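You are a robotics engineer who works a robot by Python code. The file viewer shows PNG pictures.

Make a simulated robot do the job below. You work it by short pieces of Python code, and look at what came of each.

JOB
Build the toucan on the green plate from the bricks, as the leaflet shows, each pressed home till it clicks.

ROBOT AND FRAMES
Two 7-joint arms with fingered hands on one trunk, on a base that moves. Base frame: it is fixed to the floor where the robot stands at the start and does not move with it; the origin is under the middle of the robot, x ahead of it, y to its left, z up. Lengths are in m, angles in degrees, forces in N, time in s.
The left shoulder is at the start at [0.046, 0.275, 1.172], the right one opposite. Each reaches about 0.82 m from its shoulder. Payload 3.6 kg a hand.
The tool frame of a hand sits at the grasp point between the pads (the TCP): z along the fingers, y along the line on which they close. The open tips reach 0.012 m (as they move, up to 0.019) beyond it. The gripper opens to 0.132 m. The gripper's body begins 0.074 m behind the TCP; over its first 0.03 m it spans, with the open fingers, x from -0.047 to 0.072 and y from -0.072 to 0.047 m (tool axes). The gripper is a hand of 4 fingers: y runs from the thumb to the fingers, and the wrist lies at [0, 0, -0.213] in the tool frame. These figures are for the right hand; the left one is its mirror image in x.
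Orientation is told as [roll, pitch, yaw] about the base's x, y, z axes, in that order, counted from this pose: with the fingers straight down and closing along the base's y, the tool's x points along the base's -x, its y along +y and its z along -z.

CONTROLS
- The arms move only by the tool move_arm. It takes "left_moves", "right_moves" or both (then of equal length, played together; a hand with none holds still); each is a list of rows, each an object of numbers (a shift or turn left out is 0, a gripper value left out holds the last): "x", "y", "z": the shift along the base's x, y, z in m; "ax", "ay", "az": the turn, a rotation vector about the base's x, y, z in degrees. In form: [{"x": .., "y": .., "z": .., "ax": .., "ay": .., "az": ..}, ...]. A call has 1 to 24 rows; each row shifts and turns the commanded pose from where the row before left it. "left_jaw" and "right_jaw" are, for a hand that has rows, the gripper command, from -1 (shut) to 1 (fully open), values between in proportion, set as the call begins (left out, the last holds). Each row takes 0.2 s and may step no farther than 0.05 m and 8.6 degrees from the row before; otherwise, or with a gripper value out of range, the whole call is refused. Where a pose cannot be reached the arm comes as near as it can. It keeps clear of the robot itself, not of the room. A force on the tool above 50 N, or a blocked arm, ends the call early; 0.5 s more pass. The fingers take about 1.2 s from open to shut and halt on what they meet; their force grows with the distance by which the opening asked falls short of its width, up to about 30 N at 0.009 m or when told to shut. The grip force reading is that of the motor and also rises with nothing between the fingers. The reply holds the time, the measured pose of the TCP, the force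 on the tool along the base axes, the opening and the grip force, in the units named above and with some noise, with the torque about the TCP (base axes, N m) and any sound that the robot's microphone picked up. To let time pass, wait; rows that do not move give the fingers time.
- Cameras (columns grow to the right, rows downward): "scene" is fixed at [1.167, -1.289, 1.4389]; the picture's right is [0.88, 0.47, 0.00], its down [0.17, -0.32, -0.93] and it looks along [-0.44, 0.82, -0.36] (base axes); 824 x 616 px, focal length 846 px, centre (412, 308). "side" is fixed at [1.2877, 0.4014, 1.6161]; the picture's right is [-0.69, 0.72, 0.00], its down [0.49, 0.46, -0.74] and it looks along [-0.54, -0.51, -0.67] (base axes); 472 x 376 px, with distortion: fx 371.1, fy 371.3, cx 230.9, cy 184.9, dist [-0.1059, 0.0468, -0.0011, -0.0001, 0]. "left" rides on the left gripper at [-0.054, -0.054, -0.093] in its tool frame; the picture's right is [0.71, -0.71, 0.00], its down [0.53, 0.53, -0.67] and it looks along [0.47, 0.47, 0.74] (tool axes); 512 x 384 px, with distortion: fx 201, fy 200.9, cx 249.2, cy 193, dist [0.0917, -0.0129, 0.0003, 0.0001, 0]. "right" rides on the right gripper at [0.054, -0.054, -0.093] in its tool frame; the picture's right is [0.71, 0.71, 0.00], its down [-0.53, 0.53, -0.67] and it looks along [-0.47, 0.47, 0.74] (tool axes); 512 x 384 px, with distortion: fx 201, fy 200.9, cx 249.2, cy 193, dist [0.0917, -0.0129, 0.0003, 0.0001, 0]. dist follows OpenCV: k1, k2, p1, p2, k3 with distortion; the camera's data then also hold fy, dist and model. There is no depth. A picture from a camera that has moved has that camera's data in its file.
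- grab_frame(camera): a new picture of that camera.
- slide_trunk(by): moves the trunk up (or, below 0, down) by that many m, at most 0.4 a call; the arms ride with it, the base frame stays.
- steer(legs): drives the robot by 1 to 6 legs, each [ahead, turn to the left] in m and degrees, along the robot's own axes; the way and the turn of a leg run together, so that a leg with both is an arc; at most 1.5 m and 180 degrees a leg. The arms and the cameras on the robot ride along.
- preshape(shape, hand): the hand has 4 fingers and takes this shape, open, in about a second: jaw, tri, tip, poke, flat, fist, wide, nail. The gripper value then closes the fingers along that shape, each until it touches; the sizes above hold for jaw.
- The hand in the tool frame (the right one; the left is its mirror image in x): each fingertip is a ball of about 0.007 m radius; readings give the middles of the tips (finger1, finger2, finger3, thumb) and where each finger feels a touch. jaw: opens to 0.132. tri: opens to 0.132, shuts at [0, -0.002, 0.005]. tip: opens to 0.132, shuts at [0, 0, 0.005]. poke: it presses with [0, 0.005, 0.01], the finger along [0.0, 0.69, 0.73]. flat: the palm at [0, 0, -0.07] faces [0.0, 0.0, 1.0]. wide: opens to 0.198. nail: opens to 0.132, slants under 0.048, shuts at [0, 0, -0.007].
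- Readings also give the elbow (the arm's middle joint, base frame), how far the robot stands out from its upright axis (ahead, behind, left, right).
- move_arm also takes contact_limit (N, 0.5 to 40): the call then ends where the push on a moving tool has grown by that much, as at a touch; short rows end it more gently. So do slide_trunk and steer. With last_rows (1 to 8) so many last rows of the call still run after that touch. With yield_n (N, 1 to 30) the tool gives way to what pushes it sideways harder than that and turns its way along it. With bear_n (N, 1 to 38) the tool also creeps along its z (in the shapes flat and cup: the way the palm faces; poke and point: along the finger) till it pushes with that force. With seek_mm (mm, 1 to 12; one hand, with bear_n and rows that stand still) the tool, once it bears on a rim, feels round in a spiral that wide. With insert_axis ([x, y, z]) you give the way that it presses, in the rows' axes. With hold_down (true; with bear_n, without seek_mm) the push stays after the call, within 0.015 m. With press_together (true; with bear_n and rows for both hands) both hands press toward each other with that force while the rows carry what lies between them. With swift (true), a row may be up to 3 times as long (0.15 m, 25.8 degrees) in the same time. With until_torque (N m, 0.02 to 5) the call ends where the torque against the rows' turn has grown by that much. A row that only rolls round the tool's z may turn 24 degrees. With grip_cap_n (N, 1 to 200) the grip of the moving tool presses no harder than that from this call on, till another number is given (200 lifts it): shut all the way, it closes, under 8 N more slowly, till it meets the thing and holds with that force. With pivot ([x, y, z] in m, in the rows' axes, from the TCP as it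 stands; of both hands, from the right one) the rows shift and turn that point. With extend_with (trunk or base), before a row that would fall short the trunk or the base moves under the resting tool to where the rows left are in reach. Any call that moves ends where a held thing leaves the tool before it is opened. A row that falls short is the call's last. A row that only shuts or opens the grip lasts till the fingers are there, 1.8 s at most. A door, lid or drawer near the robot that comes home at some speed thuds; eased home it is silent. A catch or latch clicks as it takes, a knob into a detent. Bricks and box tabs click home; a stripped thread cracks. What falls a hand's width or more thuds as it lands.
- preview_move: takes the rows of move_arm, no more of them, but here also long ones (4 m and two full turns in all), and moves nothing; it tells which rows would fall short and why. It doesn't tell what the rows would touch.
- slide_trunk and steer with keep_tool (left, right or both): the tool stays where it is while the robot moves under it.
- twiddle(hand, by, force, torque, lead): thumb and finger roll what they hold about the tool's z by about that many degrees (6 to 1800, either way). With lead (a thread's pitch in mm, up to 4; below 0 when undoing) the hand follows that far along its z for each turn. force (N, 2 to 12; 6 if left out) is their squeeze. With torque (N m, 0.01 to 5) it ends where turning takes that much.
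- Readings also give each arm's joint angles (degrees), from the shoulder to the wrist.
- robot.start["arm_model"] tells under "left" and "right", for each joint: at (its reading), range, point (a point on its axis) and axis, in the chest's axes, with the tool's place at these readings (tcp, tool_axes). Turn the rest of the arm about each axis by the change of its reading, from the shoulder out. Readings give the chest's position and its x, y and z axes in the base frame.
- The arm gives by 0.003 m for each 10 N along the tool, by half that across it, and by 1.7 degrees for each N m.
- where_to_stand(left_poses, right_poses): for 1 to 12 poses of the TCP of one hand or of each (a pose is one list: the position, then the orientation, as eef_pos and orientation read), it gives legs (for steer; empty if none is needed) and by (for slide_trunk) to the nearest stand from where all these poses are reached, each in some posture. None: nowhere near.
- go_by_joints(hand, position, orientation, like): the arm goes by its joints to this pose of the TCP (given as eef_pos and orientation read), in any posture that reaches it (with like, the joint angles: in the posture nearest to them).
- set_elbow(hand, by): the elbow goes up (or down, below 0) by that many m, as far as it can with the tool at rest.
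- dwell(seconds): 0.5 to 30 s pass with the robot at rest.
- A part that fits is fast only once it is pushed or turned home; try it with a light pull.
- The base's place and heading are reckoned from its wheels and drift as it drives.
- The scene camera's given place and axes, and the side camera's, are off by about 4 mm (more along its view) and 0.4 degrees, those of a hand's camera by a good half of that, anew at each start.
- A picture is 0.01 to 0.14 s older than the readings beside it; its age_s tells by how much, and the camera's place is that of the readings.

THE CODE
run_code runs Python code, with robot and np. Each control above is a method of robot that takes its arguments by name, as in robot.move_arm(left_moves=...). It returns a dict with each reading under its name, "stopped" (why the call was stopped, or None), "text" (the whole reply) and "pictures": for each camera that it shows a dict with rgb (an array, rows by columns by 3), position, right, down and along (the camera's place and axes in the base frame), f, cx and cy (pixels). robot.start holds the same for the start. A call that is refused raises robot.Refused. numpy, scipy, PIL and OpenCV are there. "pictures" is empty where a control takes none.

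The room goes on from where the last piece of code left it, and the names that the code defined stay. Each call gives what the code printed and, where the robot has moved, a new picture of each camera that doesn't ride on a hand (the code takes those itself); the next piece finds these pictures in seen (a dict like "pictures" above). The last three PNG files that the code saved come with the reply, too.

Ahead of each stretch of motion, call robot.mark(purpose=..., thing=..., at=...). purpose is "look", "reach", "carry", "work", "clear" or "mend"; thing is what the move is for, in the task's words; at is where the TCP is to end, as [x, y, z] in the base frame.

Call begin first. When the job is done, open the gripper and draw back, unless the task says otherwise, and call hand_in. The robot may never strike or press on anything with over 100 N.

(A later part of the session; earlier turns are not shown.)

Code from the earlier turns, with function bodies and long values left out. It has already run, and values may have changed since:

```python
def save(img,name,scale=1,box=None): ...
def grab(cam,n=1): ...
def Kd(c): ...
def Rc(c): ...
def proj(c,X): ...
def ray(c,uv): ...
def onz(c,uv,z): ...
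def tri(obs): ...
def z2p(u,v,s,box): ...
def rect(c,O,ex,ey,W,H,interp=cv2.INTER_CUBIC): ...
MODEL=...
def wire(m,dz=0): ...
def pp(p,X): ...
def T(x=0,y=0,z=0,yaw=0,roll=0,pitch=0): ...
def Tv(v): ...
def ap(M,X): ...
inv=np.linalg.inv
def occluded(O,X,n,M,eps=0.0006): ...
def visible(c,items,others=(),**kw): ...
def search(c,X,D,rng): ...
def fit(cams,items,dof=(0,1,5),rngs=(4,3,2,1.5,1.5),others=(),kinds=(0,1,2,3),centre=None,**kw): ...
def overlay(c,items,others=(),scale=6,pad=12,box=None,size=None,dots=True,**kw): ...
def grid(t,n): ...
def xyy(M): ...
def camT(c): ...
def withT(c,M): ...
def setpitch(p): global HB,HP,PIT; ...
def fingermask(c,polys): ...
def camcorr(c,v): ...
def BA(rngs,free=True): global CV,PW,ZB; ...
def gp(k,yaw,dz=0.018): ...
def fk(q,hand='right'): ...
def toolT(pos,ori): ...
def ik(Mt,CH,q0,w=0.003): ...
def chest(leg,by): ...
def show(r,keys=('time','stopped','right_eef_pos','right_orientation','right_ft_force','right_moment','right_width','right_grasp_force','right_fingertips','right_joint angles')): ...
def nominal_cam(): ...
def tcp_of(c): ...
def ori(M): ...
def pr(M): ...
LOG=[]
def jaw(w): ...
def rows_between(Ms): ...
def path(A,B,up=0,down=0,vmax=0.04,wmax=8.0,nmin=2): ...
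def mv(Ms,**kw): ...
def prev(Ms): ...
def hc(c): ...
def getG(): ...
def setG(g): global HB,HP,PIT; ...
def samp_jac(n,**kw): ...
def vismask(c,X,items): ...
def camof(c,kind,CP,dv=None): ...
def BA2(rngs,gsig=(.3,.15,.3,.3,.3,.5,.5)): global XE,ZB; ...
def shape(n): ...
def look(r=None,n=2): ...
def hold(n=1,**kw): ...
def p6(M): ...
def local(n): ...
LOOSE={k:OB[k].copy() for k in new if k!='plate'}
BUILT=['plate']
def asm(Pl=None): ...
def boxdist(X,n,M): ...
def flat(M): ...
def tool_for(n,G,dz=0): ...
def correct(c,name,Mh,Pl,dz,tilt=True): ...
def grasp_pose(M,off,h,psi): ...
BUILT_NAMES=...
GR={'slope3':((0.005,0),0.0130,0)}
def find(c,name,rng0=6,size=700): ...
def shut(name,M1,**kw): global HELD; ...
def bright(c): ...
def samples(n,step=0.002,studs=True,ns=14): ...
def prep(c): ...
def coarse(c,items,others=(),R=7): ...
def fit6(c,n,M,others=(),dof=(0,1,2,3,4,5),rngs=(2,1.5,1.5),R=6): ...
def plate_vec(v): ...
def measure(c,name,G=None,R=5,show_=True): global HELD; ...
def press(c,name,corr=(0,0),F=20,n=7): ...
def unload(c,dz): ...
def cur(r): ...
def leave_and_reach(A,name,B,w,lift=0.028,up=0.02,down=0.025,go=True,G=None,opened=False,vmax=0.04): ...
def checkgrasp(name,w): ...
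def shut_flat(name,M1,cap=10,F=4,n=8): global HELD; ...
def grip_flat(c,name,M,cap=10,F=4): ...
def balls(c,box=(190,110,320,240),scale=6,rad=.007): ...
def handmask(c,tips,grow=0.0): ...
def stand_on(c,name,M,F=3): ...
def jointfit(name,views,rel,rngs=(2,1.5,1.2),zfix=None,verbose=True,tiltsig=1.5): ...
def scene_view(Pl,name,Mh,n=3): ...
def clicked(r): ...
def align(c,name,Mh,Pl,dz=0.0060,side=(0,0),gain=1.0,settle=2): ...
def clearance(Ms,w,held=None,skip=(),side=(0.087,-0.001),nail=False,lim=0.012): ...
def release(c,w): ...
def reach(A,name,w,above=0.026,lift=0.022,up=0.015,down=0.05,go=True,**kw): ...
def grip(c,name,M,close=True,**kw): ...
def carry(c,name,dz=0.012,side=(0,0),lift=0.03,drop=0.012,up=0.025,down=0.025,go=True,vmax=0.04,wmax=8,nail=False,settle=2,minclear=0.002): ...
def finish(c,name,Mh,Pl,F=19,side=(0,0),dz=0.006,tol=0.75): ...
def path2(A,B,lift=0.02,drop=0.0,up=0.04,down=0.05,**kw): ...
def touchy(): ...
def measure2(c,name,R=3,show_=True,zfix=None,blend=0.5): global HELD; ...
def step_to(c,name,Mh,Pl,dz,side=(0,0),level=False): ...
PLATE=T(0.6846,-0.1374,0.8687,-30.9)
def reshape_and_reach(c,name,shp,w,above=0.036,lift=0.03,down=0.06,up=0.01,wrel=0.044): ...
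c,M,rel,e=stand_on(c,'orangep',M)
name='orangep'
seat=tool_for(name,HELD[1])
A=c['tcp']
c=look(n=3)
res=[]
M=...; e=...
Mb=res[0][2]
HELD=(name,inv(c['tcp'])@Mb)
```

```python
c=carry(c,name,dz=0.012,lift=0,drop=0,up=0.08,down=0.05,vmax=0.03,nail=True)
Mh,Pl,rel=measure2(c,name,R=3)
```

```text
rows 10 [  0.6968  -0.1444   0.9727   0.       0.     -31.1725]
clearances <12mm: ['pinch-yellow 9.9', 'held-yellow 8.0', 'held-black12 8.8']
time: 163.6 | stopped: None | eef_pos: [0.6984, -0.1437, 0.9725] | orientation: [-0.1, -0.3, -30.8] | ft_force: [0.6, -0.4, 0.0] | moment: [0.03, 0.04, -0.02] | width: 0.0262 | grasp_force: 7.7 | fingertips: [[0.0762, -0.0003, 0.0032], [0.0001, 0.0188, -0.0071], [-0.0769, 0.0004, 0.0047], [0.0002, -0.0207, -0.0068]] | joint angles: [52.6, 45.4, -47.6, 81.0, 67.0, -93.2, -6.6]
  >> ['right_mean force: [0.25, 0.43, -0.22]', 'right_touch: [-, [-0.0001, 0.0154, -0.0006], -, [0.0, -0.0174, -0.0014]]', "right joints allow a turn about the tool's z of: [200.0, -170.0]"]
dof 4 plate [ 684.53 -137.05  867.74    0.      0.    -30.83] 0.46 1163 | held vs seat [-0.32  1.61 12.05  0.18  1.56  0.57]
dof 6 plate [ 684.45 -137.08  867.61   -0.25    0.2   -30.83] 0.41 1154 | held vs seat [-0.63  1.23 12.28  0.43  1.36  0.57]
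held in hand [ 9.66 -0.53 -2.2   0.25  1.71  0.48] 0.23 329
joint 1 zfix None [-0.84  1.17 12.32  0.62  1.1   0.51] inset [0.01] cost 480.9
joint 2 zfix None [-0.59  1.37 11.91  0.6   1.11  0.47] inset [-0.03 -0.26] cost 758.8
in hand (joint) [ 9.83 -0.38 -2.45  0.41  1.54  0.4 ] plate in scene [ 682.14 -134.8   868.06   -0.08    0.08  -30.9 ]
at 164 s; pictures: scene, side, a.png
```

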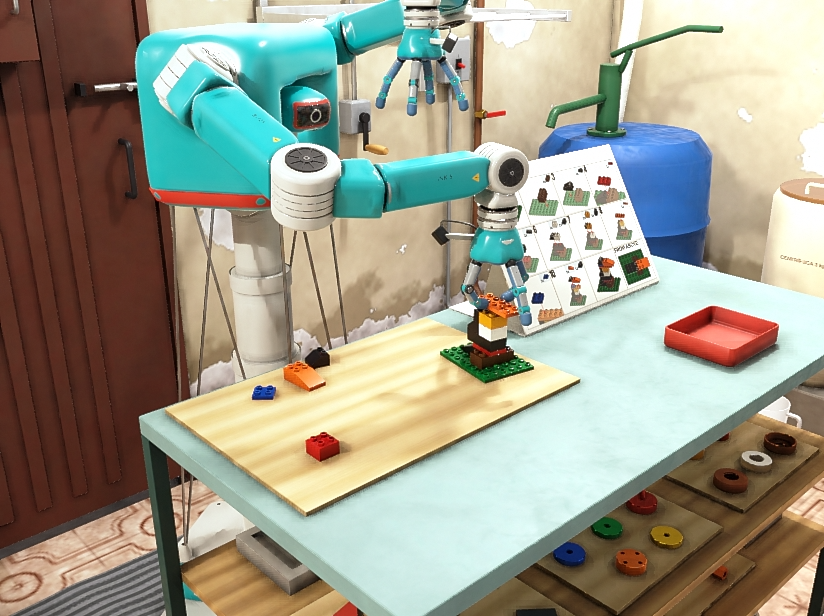

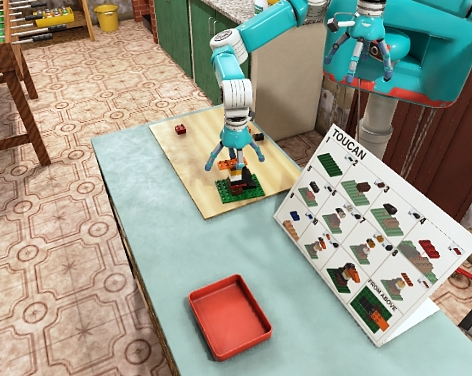

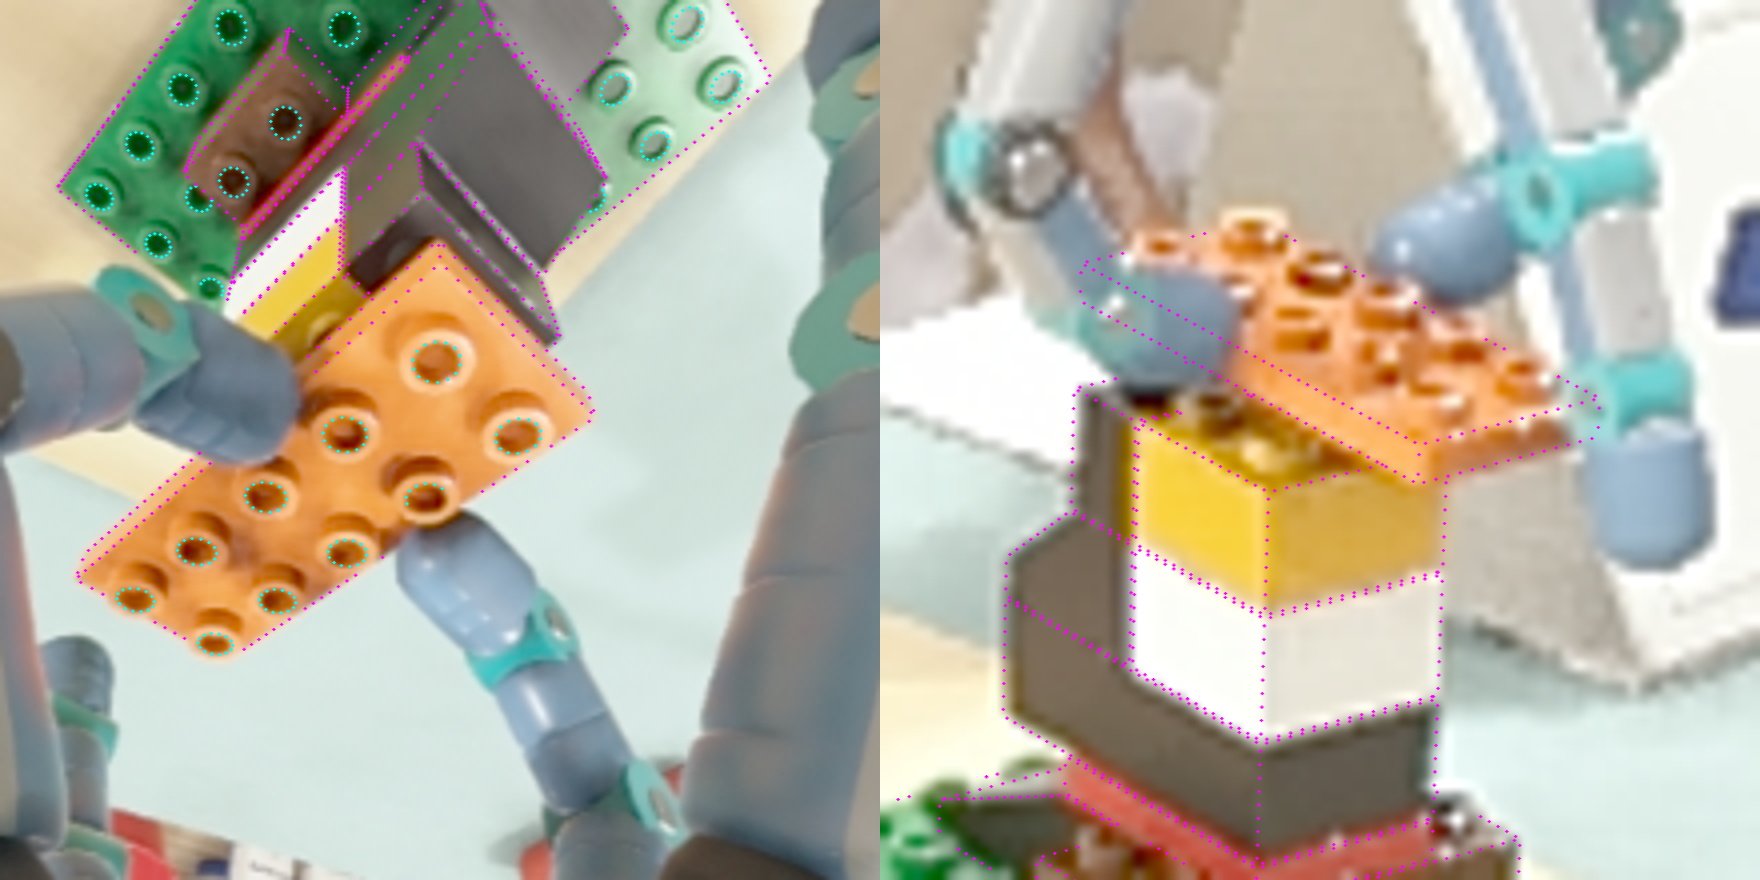

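```python
c,Mh,Pl,rel=align(c,name,Mh,Pl,gain=0.9,dz=0.0062)
```

```text
cmd in plate axes [ 0.48 -1.21 -5.71]
time: 164.7 | stopped: None | eef_pos: [0.6972, -0.1432, 0.9657] | orientation: [-0.1, -0.1, -31.1] | ft_force: [0.0, 0.4, 0.1] | moment: [-0.04, 0.02, 0.01] | width: 0.0262 | grasp_force: 7.3 | fingertips: [[0.0762, -0.0003, 0.0032], [0.0001, 0.0188, -0.0071], [-0.0769, 0.0004, 0.0047], [0.0002, -0.0207, -0.0068]] | joint angles: [52.1, 45.0, -47.8, 80.5, 66.4, -92.5, -6.3]
  >> ['right_mean force: [0.09, 0.11, 0.76]', 'right_touch: [-, [-0.0002, 0.0149, -0.0006], -, [-0.0003, -0.0175, -0.0013]]', "right joints allow a turn about the tool's z of: [200.0, -170.0]"]
dof 4 plate [ 683.77 -137.79  867.98    0.      0.    -30.9 ] 0.44 1114 | held vs seat [-0.39  1.53  4.95  0.15  0.93  0.08]
dof 6 plate [ 683.7  -137.83  867.82   -0.31    0.2   -30.9 ] 0.42 1108 | held vs seat [-0.68  1.08  5.2   0.47  0.73  0.09]
held in hand [ 9.8  -0.47 -2.2   0.33  1.1   0.49] 0.24 336
joint 1 zfix None [-0.8   1.06  5.23  0.58  0.51  0.01] inset [-0.] cost 459.2
joint 2 zfix None [-0.33  1.46  4.37  0.75  0.4  -0.09] inset [-0.07  0.02] cost 715.5
in hand (joint) [10.16 -0.13 -2.74  0.63  0.77  0.32] plate in scene [ 681.46 -133.2   867.24   -0.04    0.1   -30.85]
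at 165 s; pictures: scene, side, a.png
```

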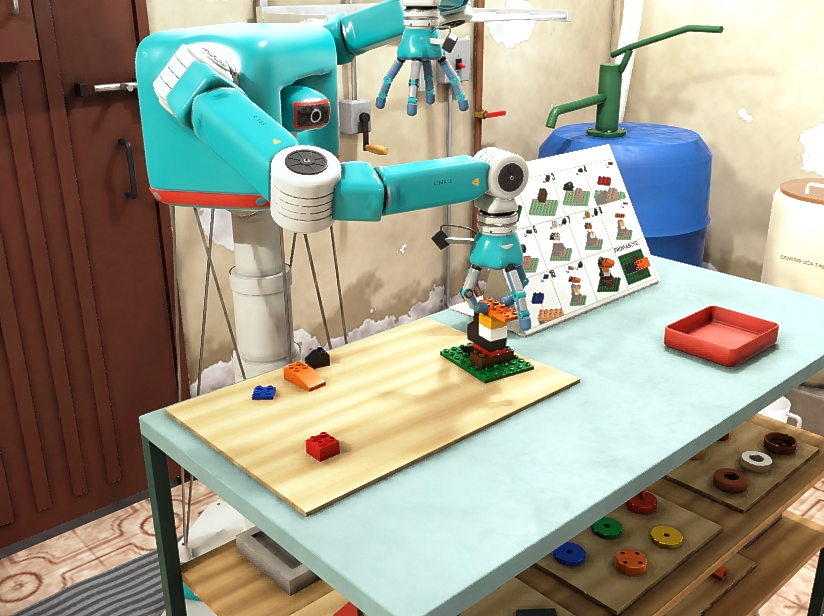

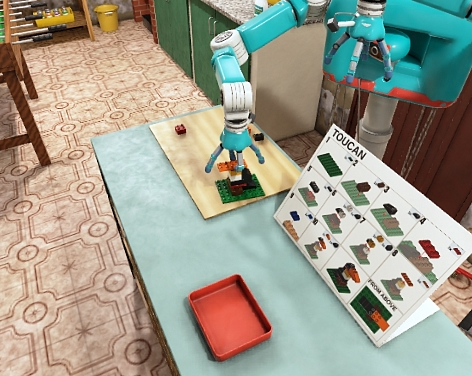

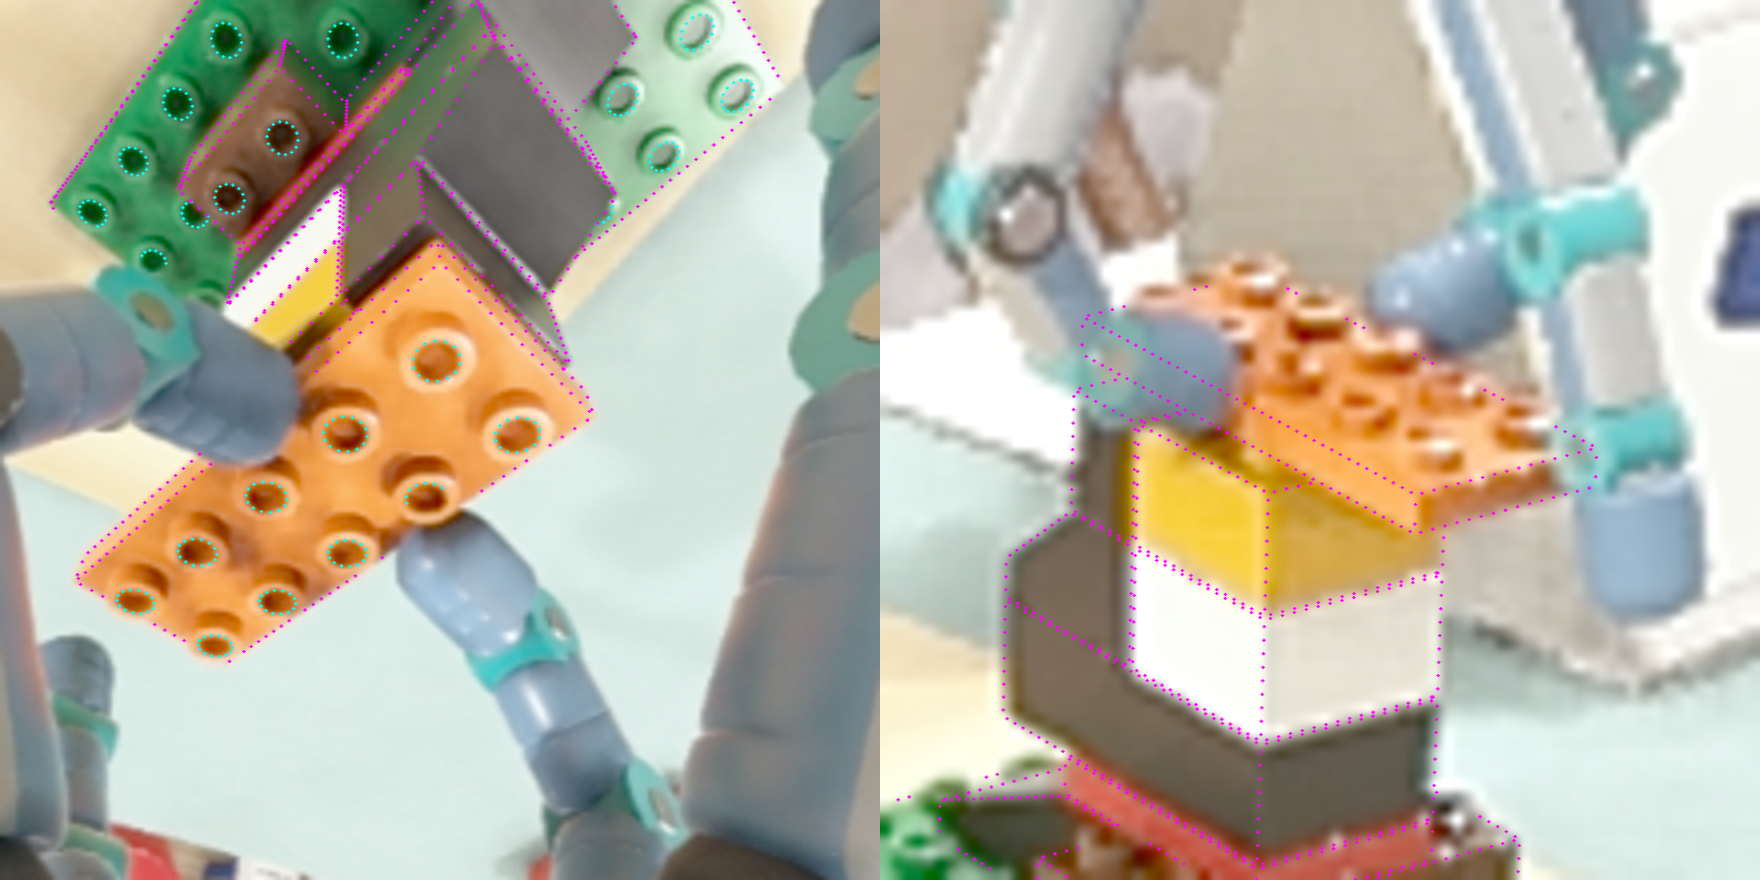

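```python
A=c['tcp']; B=T(*plate_vec([0.0004,-0.0014,0.0006]))@A
r=mv([A,B,B,B]); c=look(n=3); Mh,Pl,rel=measure2(c,name,R=2)
```

```text
time: 165.4 | stopped: None | eef_pos: [0.6977, -0.1449, 0.965] | orientation: [-0.1, -0.1, -31.1] | ft_force: [-0.2, -0.5, 0.7] | moment: [-0.01, 0.0, -0.01] | width: 0.0262 | grasp_force: 7.0 | fingertips: [[0.0762, -0.0003, 0.0032], [0.0001, 0.0188, -0.0071], [-0.0769, 0.0004, 0.0047], [0.0002, -0.0207, -0.0068]] | joint angles: [51.9, 45.3, -47.7, 80.7, 66.5, -92.5, -6.4]
  >> ['right_mean force: [0.13, -0.1, -0.32]', 'right_touch: [-, [-0.0003, 0.0147, -0.0005], -, [0.0005, -0.0175, -0.001]]', "right joints allow a turn about the tool's z of: [200.0, -170.0]"]
dof 4 plate [ 685.37 -138.33  868.44    0.      0.    -30.85] 0.44 1105 | held vs seat [-0.11 -0.3   4.89  0.2   1.46  0.11]
dof 6 plate [ 685.29 -138.33  868.25   -0.21    0.24  -30.84] 0.42 1105 | held vs seat [-0.45 -0.6   5.18  0.41  1.22  0.11]
held in hand [ 9.69 -0.54 -2.19  0.22  1.58  0.51] 0.19 334
joint 1 zfix None [-0.56 -0.64  5.21  0.53  1.    0.04] inset [-0.] cost 447.7
joint 2 zfix None [-0.09 -0.24  4.4   0.63  0.89 -0.04] inset [-0.08 -0.17] cost 716.2
in hand (joint) [10.03 -0.22 -2.72  0.45  1.25  0.36] plate in scene [ 681.75 -133.81  867.55   -0.03    0.08  -30.86]
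at 165 s; pictures: scene, side, a.png
```

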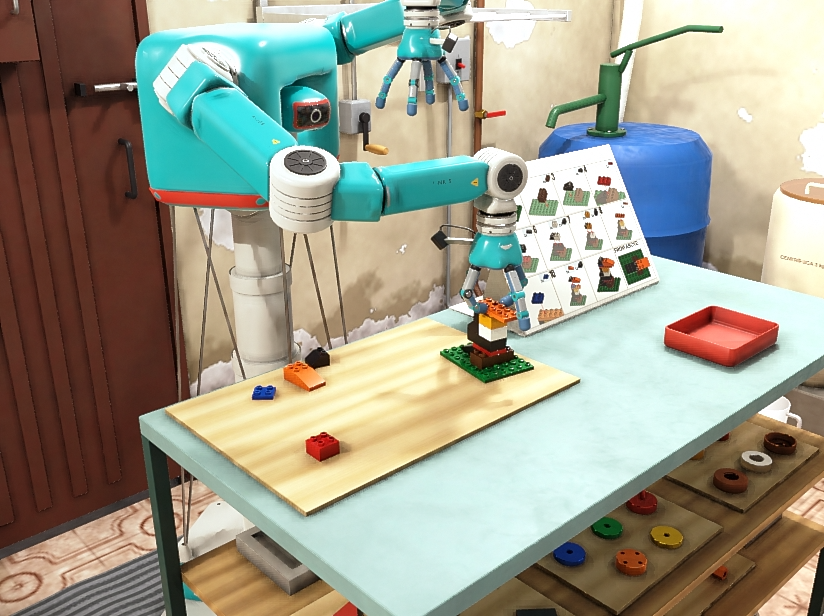

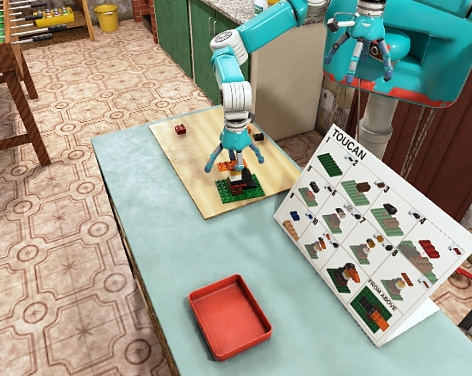

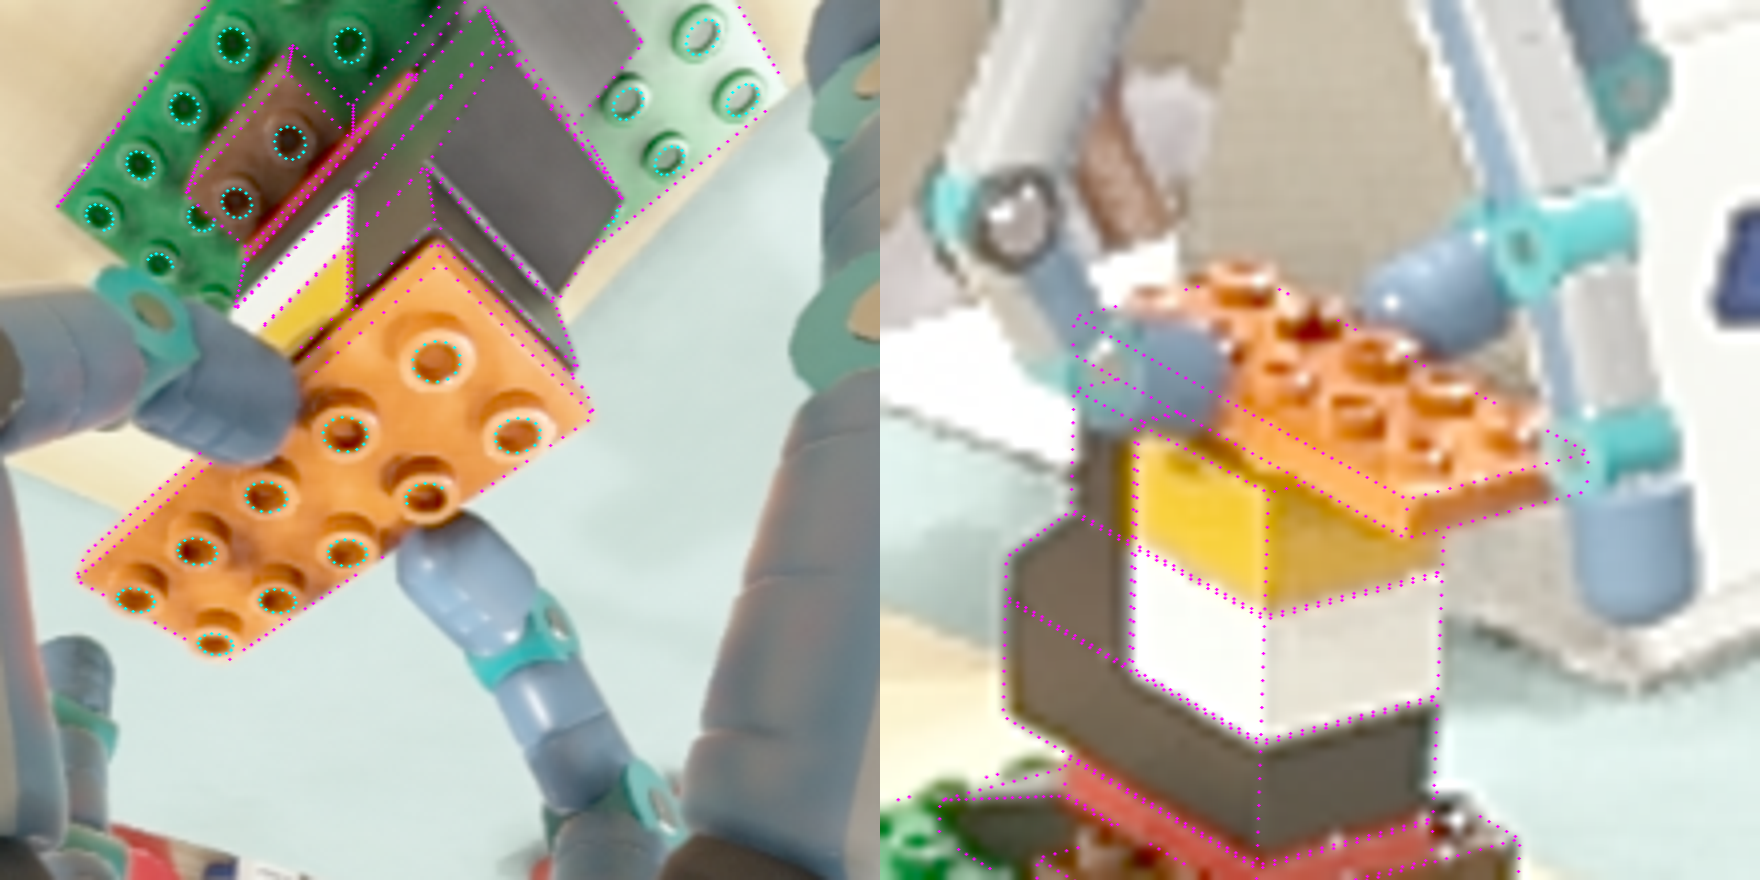

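```python
r,c=press(c,name,(0.0001,0.0002),F=7,n=4); Mh,Pl,rel=measure2(c,name,R=3)
```

```text
time: 166.4 | stopped: None | eef_pos: [0.6965, -0.1464, 0.963] | orientation: [0.0, -0.2, -31.1] | ft_force: [0.6, 0.0, 6.7] | moment: [-0.02, 0.01, 0.01] | width: 0.0272 | grasp_force: 7.0 | fingertips: [[0.0762, -0.0003, 0.0032], [0.0001, 0.0188, -0.0071], [-0.0769, 0.0004, 0.0047], [0.0002, -0.0207, -0.0068]] | joint angles: [51.8, 45.1, -47.8, 80.5, 66.2, -92.1, -6.5]
  >> ['right_mean force: [0.08, -1.07, 5.78]', 'right_touch: [-, [-0.0001, 0.0149, -0.0024], -, [-0.0004, -0.0175, -0.0017]]', "right joints allow a turn about the tool's z of: [200.0, -170.0]"]
dof 4 plate [ 686.12 -138.1   867.83    0.      0.    -30.92] 0.45 1105 | held vs seat [-0.23 -0.04  3.32  0.28  1.44  0.31]
dof 6 plate [ 686.08 -138.12  867.73   -0.15    0.09  -30.92] 0.43 1103 | held vs seat [-0.35 -0.25  3.46  0.43  1.35  0.31]
held in hand [ 9.93 -0.51 -1.55  0.25  1.68  0.68] 0.25 331
joint 1 zfix None [-0.38 -0.29  3.51  0.56  1.27  0.26] inset [0.02] cost 462.3
joint 2 zfix None [-0.1  -0.04  3.01  0.59  1.27  0.23] inset [-0.02 -0.07] cost 709.3
in hand (joint) [10.08 -0.36 -1.77  0.45  1.54  0.6 ] plate in scene [ 682.55 -134.9   867.87   -0.04    0.03  -31.  ]
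at 166 s; pictures: scene, side, a.png
```

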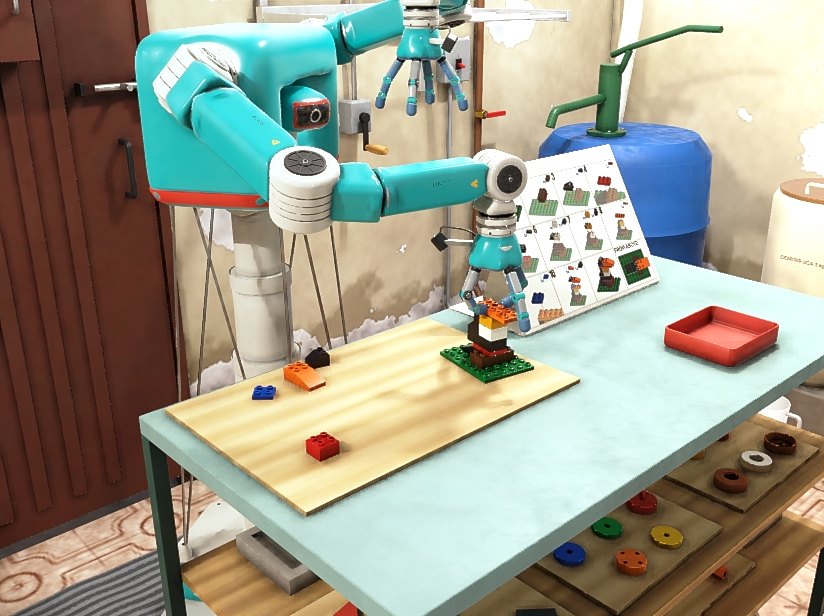

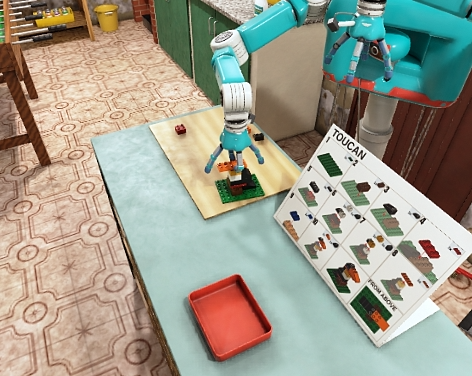

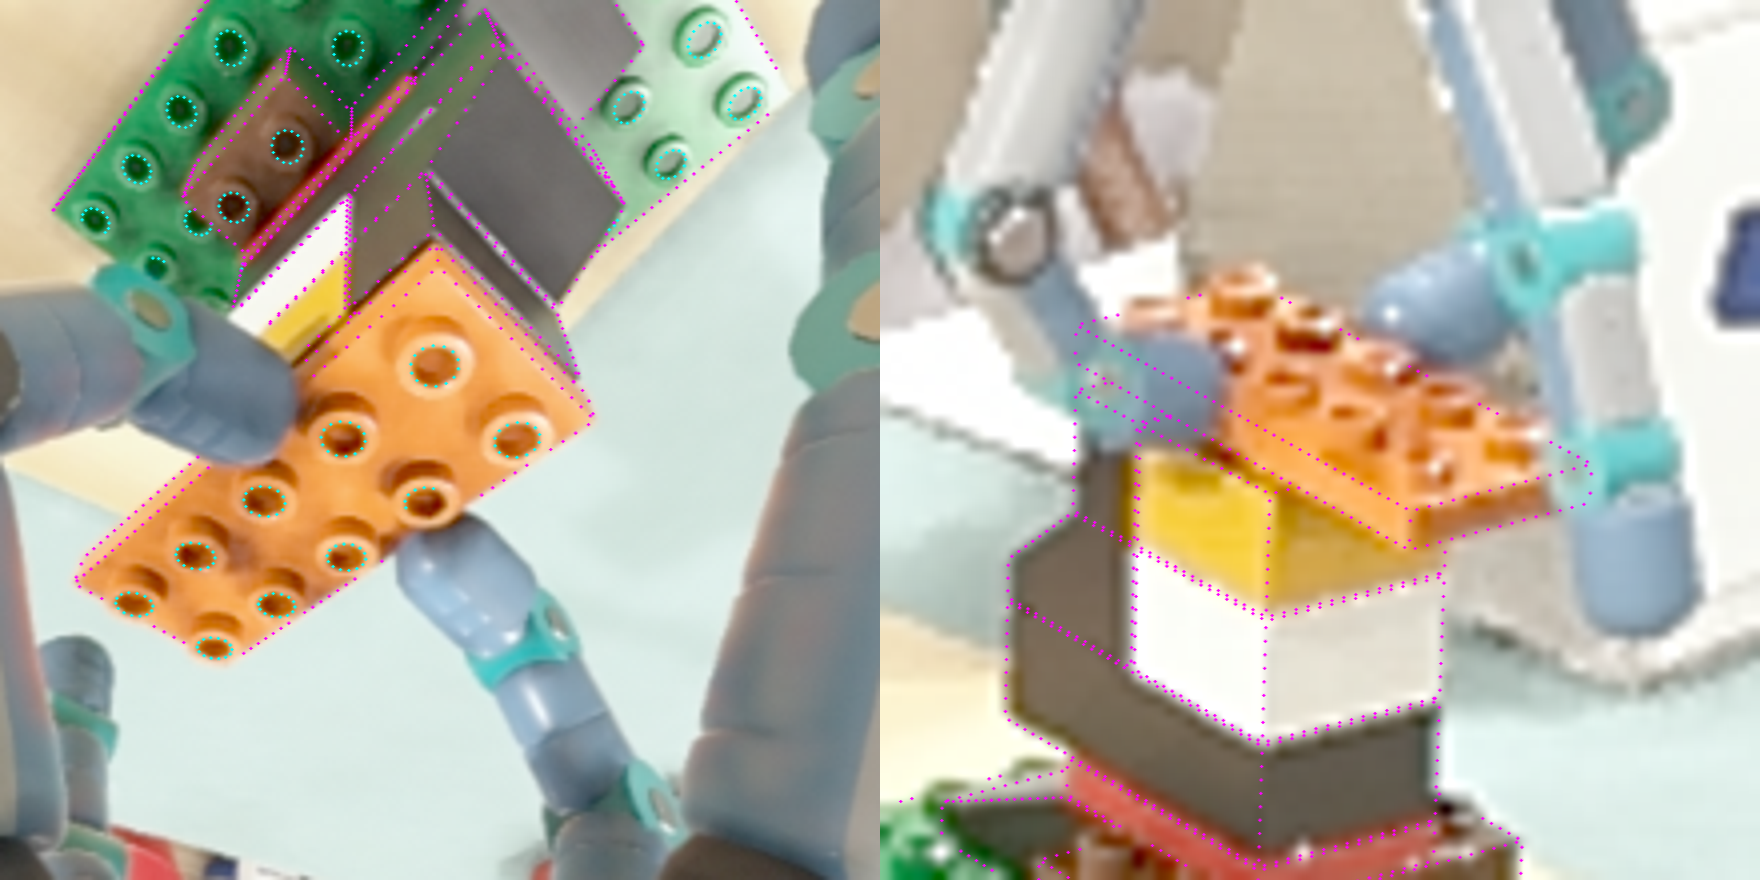

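```python
r=hold(7,bear_n=27,insert_axis=[0,0,-1],right_jaw=-1,grip_cap_n=22); c=look(n=2); Mh,Pl,rel=measure2(c,name,R=5)
```

```text
time: 168.0 | stopped: None | eef_pos: [0.6974, -0.1448, 0.9522] | orientation: [0.4, -0.4, -31.2] | ft_force: [-3.5, -4.1, 24.3] | moment: [-0.02, 0.1, 0.03] | width: 0.0314 | grasp_force: 21.8 | fingertips: [[0.0762, -0.0003, 0.0032], [-0.0003, 0.0181, -0.0088], [-0.0761, 0.0007, 0.0046], [0.0004, -0.02, -0.0103]] | joint angles: [51.1, 44.3, -48.1, 79.0, 65.4, -90.6, -7.4]
  >> ['right_mean force: [-1.92, -2.96, 16.99]', 'right_touch: [-, [0.0009, 0.0157, -0.0082], -, [0.0021, -0.0169, -0.0076]]', "right joints allow a turn about the tool's z of: [230.0, -170.0]", 'heard: click']
dof 4 plate [ 684.86 -138.88  867.68    0.      0.    -30.83] 0.44 1036 | held vs seat [-1.51  1.6  -3.22 -1.25  2.35  1.07]
dof 6 plate [ 684.75 -138.84  867.51   -0.2     0.3   -30.82] 0.41 1036 | held vs seat [-1.85  1.32 -2.93 -1.06  2.05  1.06]
held in hand [ 8.45  0.78  2.51 -1.57  2.66  1.45] 0.51 216
joint 1 zfix None [-0.85  2.28 -4.32 -0.25  0.5   0.29] inset [-0.2] cost 476.2
joint 2 zfix None [-0.19  3.12 -5.65  0.39  0.27  0.21] inset [-0.34  0.11] cost 704.0
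in hand (joint) [10.08  2.61 -0.2  -0.16  0.89  0.62] plate in scene [ 682.86 -135.21  868.04   -0.09   -0.01  -31.01]
touch y -0.30, off by -2.95 -> rel [-1.88  1.64 -3.55  0.39  0.27  0.21]
at 168 s; pictures: scene, side, a.png
```

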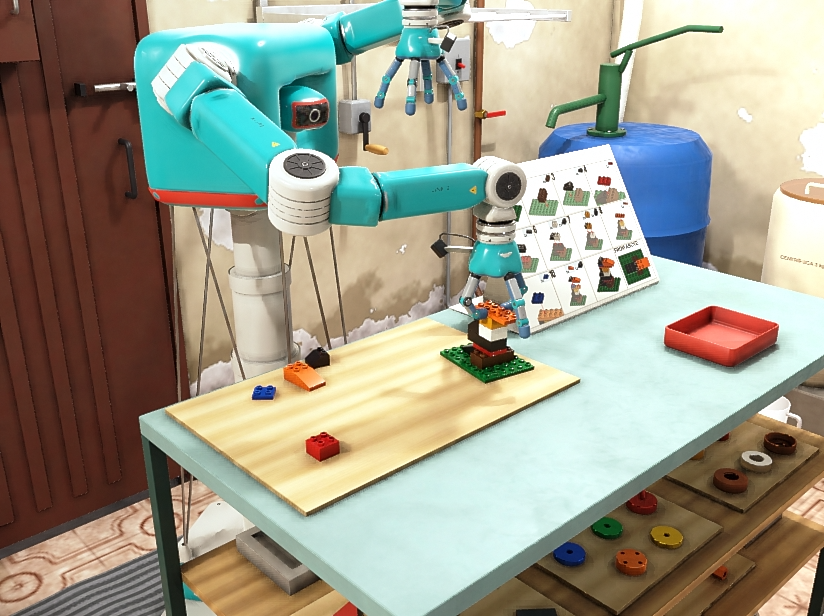

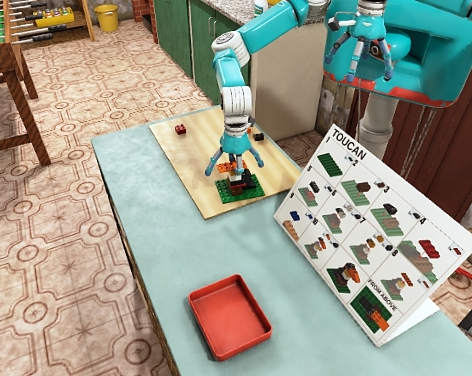

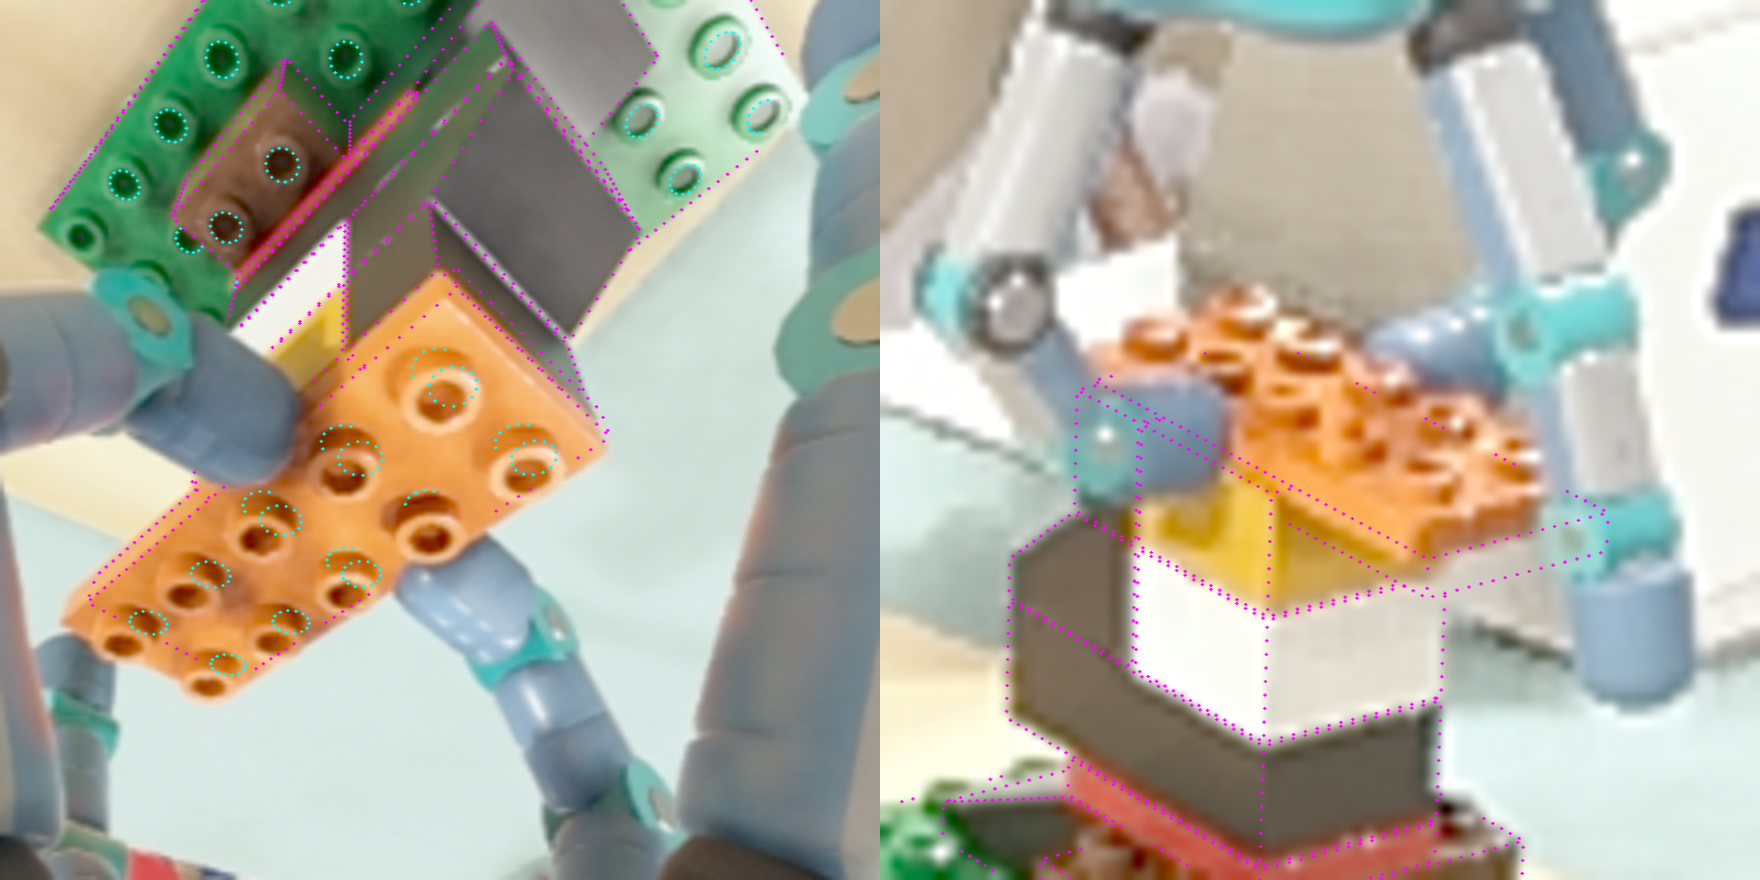

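```python
M,e,m=fit6(c,name,Pl@local(name),R=3); print('orangep vs seat',p6(inv(Pl@local(name))@M),e,m)
save(overlay(hc(c),[(name,Pl@local(name))],size=800,pad=25),'a.png')
BUILT.append(name); print(BUILT); PLATE[2,3]=0.8687; print(p6(PLATE))
print({k:p6(v) for k,v in LOOSE.items()}); print(GR)
print(MODEL)
```

```text
orangep vs seat [-0.67 -0.36  0.76 -0.69  0.51  0.33] 0.2368379425087033 303
['plate', 'brown', 'slope3', 'redp', 'black24', 'white', 'slopeA', 'yellow', 'black12', 'orangep']
[ 684.75 -138.84  868.7     0.      0.    -30.81]
{'blue': array([ 437.46, -397.27,  869.6 ,    0.  ,    0.  ,   28.54]), 'beak': array([ 465.99, -333.4 ,  869.6 ,    0.  ,    0.  ,  -16.97]), 'slopeB': array([ 445.89, -268.8 ,  869.6 ,    0.  ,    0.  ,   55.51]), 'red22': array([ 606.73, -495.69,  869.6 ,    0.  ,    0.  ,  -20.82])}
{'slope3': ((0.005, 0), 0.013, 0), 'redp': ((-0.011, 0), -0.0037999999999999996, 0), 'black24': ((0.007, 0), 0.0125, 0), 'white': ((0, 0), 0.013, 0), 'slopeA': ((0.0025, 0), 0.013, 0), 'yellow': ((0, 0), 0.013, 0), 'black12': ((0, 0), 0.0135, 0), 'orangep': ((-0.009, 0.0008), -0.0048, -5)}
{'plate': (0, 0, 8, 6, 0, 1, None), 'brown': (4, 1, 2, 4, 1, 3, None), 'slope3': (1, 2, 3, 2, 1, 3, (1, -1)), 'redp': (3, 2, 3, 2, 4, 1, None), 'black24': (2, 2, 4, 2, 5, 3, None), 'slopeA': (2, 2, 2, 2, 8, 3, (1, -1)), 'white': (4, 2, 2, 2, 8, 3, None), 'black12': (3, 2, 1, 2, 11, 3, None), 'yellow': (4, 2, 2, 2, 11, 3, None), 'orangep': (3, 2, 5, 2, 14, 1, None), 'blue': (3, 2, 2, 2, 15, 1, None), 'beak': (5, 2, 4, 2, 15, 3, (2, 1)), 'slopeB': (3, 2, 2, 2, 16, 3, (1, -1))}
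at 168 s; pictures: a.png
```

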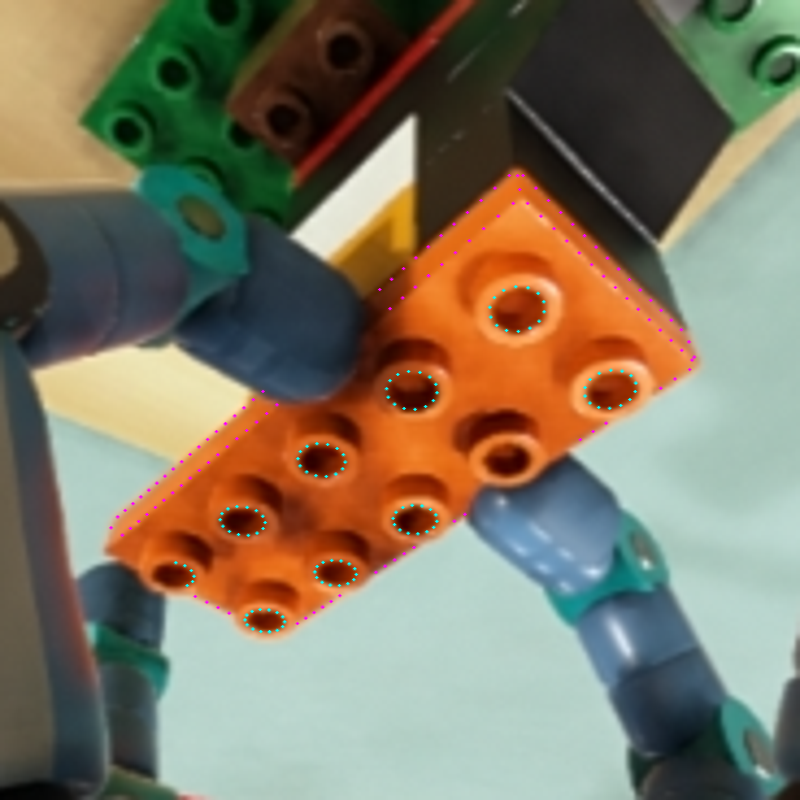

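```python
HELD=None
name='blue'
Mb0=LOOSE['blue']
LOOSE['blue']=Mb0@T(yaw=-90); print(p6(LOOSE['blue']))
GR['blue']=((0,0.0008),-0.0048,0)
G=checkgrasp('blue',0.042)
A=T(z=0.006)@c['tcp']
B=T(z=0.03)@G
Ms=path2(A,B,lift=0.028,up=0.012,down=0.07); print(len(Ms)-1)
for M in Ms: print(pr(M).round(3))
clearance(Ms[1:],0.042,side=(0.077,0.004),nail=True); clearance(Ms[1:],0.042,side=(0.097,-0.009),nail=True)
clearance([B,G],0.042,side=(0.077,0.004),nail=True)
prev(Ms+[G])
```

```text
[ 437.46 -397.27  869.6     0.      0.    -61.46]
blue [  0.4382  -0.3969   0.8706   0.       0.     -61.4645]
clearances <12mm: ['pinch-blue 4.1']
clearances <12mm: ['pinch-blue 4.1']
clearances <12mm: ['pinch-blue 4.1']
12
[  0.697  -0.145   0.958   0.331  -0.306 -31.228]
[  0.697  -0.145   0.986   0.331  -0.306 -31.228]
[  0.682  -0.16    0.988   0.312  -0.288 -32.994]
[  0.654  -0.188   0.987   0.276  -0.255 -36.3  ]
[  0.626  -0.215   0.984   0.239  -0.221 -39.597]
[  0.597  -0.242   0.98    0.203  -0.188 -42.886]
[  0.569  -0.27    0.974   0.168  -0.155 -46.163]
[  0.541  -0.297   0.968   0.132  -0.122 -49.424]
[  0.514  -0.324   0.959   0.096  -0.089 -52.659]
[  0.486  -0.35    0.949   0.062  -0.057 -55.846]
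[  0.46   -0.376   0.934   0.028  -0.026 -58.913]
[  0.442  -0.393   0.915   0.005  -0.005 -61.011]
[  0.438  -0.397   0.901   0.      0.    -61.465]
clearances <12mm: []
clearances <12mm: []
clearances <12mm: ['pinch-blue 3.6']
every row is in reach
right fingertips at the last pose, as now bent (base frame): [[0.402, -0.329, 0.848], [0.454, -0.388, 0.862], [0.474, -0.463, 0.848], [0.42, -0.406, 0.863]]
at 168 s; pictures: scene, side
```

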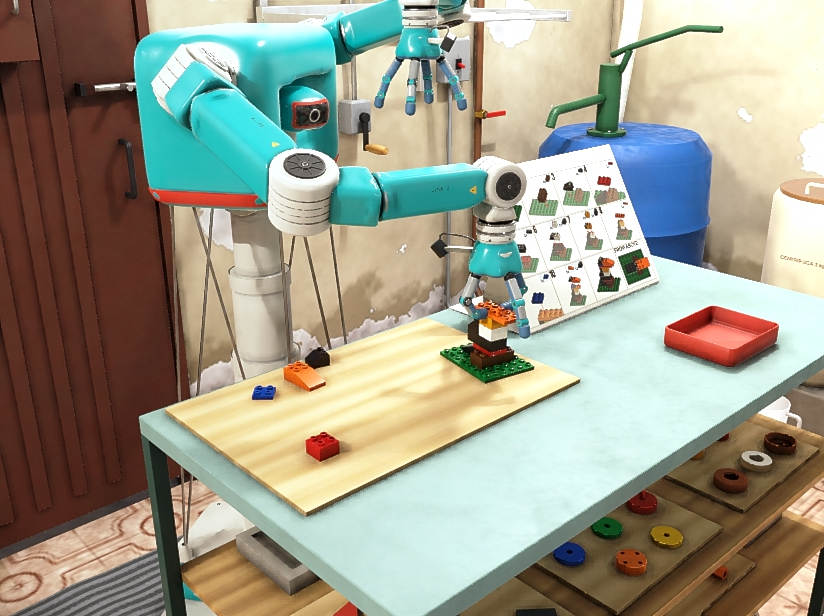

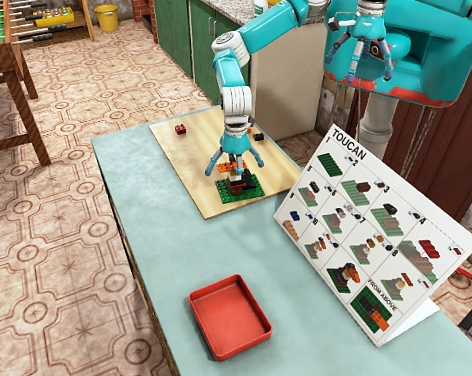

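```python
A=release(c,0.044); print(pr(A))
B=T(z=0.028)@G
Ms=path2(A,B,lift=0.030,up=0.012,down=0.07)
wst=min(clearance(Ms[1:],0.044,side=(0.077,0.004),nail=True), clearance(Ms[1:],0.044,side=(0.097,-0.009),nail=True))
assert wst>0.004 and LOG[-1]['right_width']>0.038
robot.mark(purpose='reach',thing=BUILT_NAMES[name],at=G[:3,3].tolist())
r=mv(Ms+[B]); c=look(n=2); print('reached - planned',(pr(c['tcp'])-pr(B)))
M=find(c,name)
```

```text
time: 168.9 | stopped: None | eef_pos: [0.697, -0.1443, 0.9527] | orientation: [-0.2, -0.2, -31.4] | ft_force: [-0.7, 0.1, 0.0] | moment: [0.04, -0.01, 0.01] | width: 0.0446 | grasp_force: 0.0 | fingertips: [[0.0781, -0.0008, 0.0024], [0.0002, 0.0233, -0.0087], [-0.0795, 0.0004, 0.0036], [0.0003, -0.026, -0.0091]] | joint angles: [51.2, 44.4, -48.1, 79.6, 65.6, -91.3, -6.8]
  >> ["right joints allow a turn about the tool's z of: [200.0, -170.0]"]
[  0.697   -0.1443   0.9527  -0.2     -0.2    -31.4   ]
clearances <12mm: []
clearances <12mm: []
time: 171.9 | stopped: None | eef_pos: [0.4385, -0.3962, 0.8997] | orientation: [0.3, -0.1, -61.6] | ft_force: [0.1, 1.2, 0.3] | moment: [0.0, -0.01, 0.0] | width: 0.0426 | grasp_force: 0.1 | fingertips: [[0.0959, -0.0003, -0.0084], [0.0, 0.028, -0.0076], [-0.0925, 0.0002, -0.0061], [-0.0006, -0.0282, -0.0068]] | joint angles: [-17.2, 95.0, -27.0, 127.3, 64.6, -52.4, 26.6]
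  >> ["right joints allow a turn about the tool's z of: [190.0, -200.0]"]
reached - planned [ 0.0004 -0.0005  0.0023  0.2489 -0.0175 -0.0958]
was [ 437.46 -397.27  869.6     0.      0.    -61.46] 
3dof [ 437.2  -399.31  869.92    0.      0.    -61.39] 0.31 192 
4dof [ 437.39 -399.36  869.61    0.      0.    -61.37] 0.25 192
at 172 s; pictures: scene, side, a.png
```

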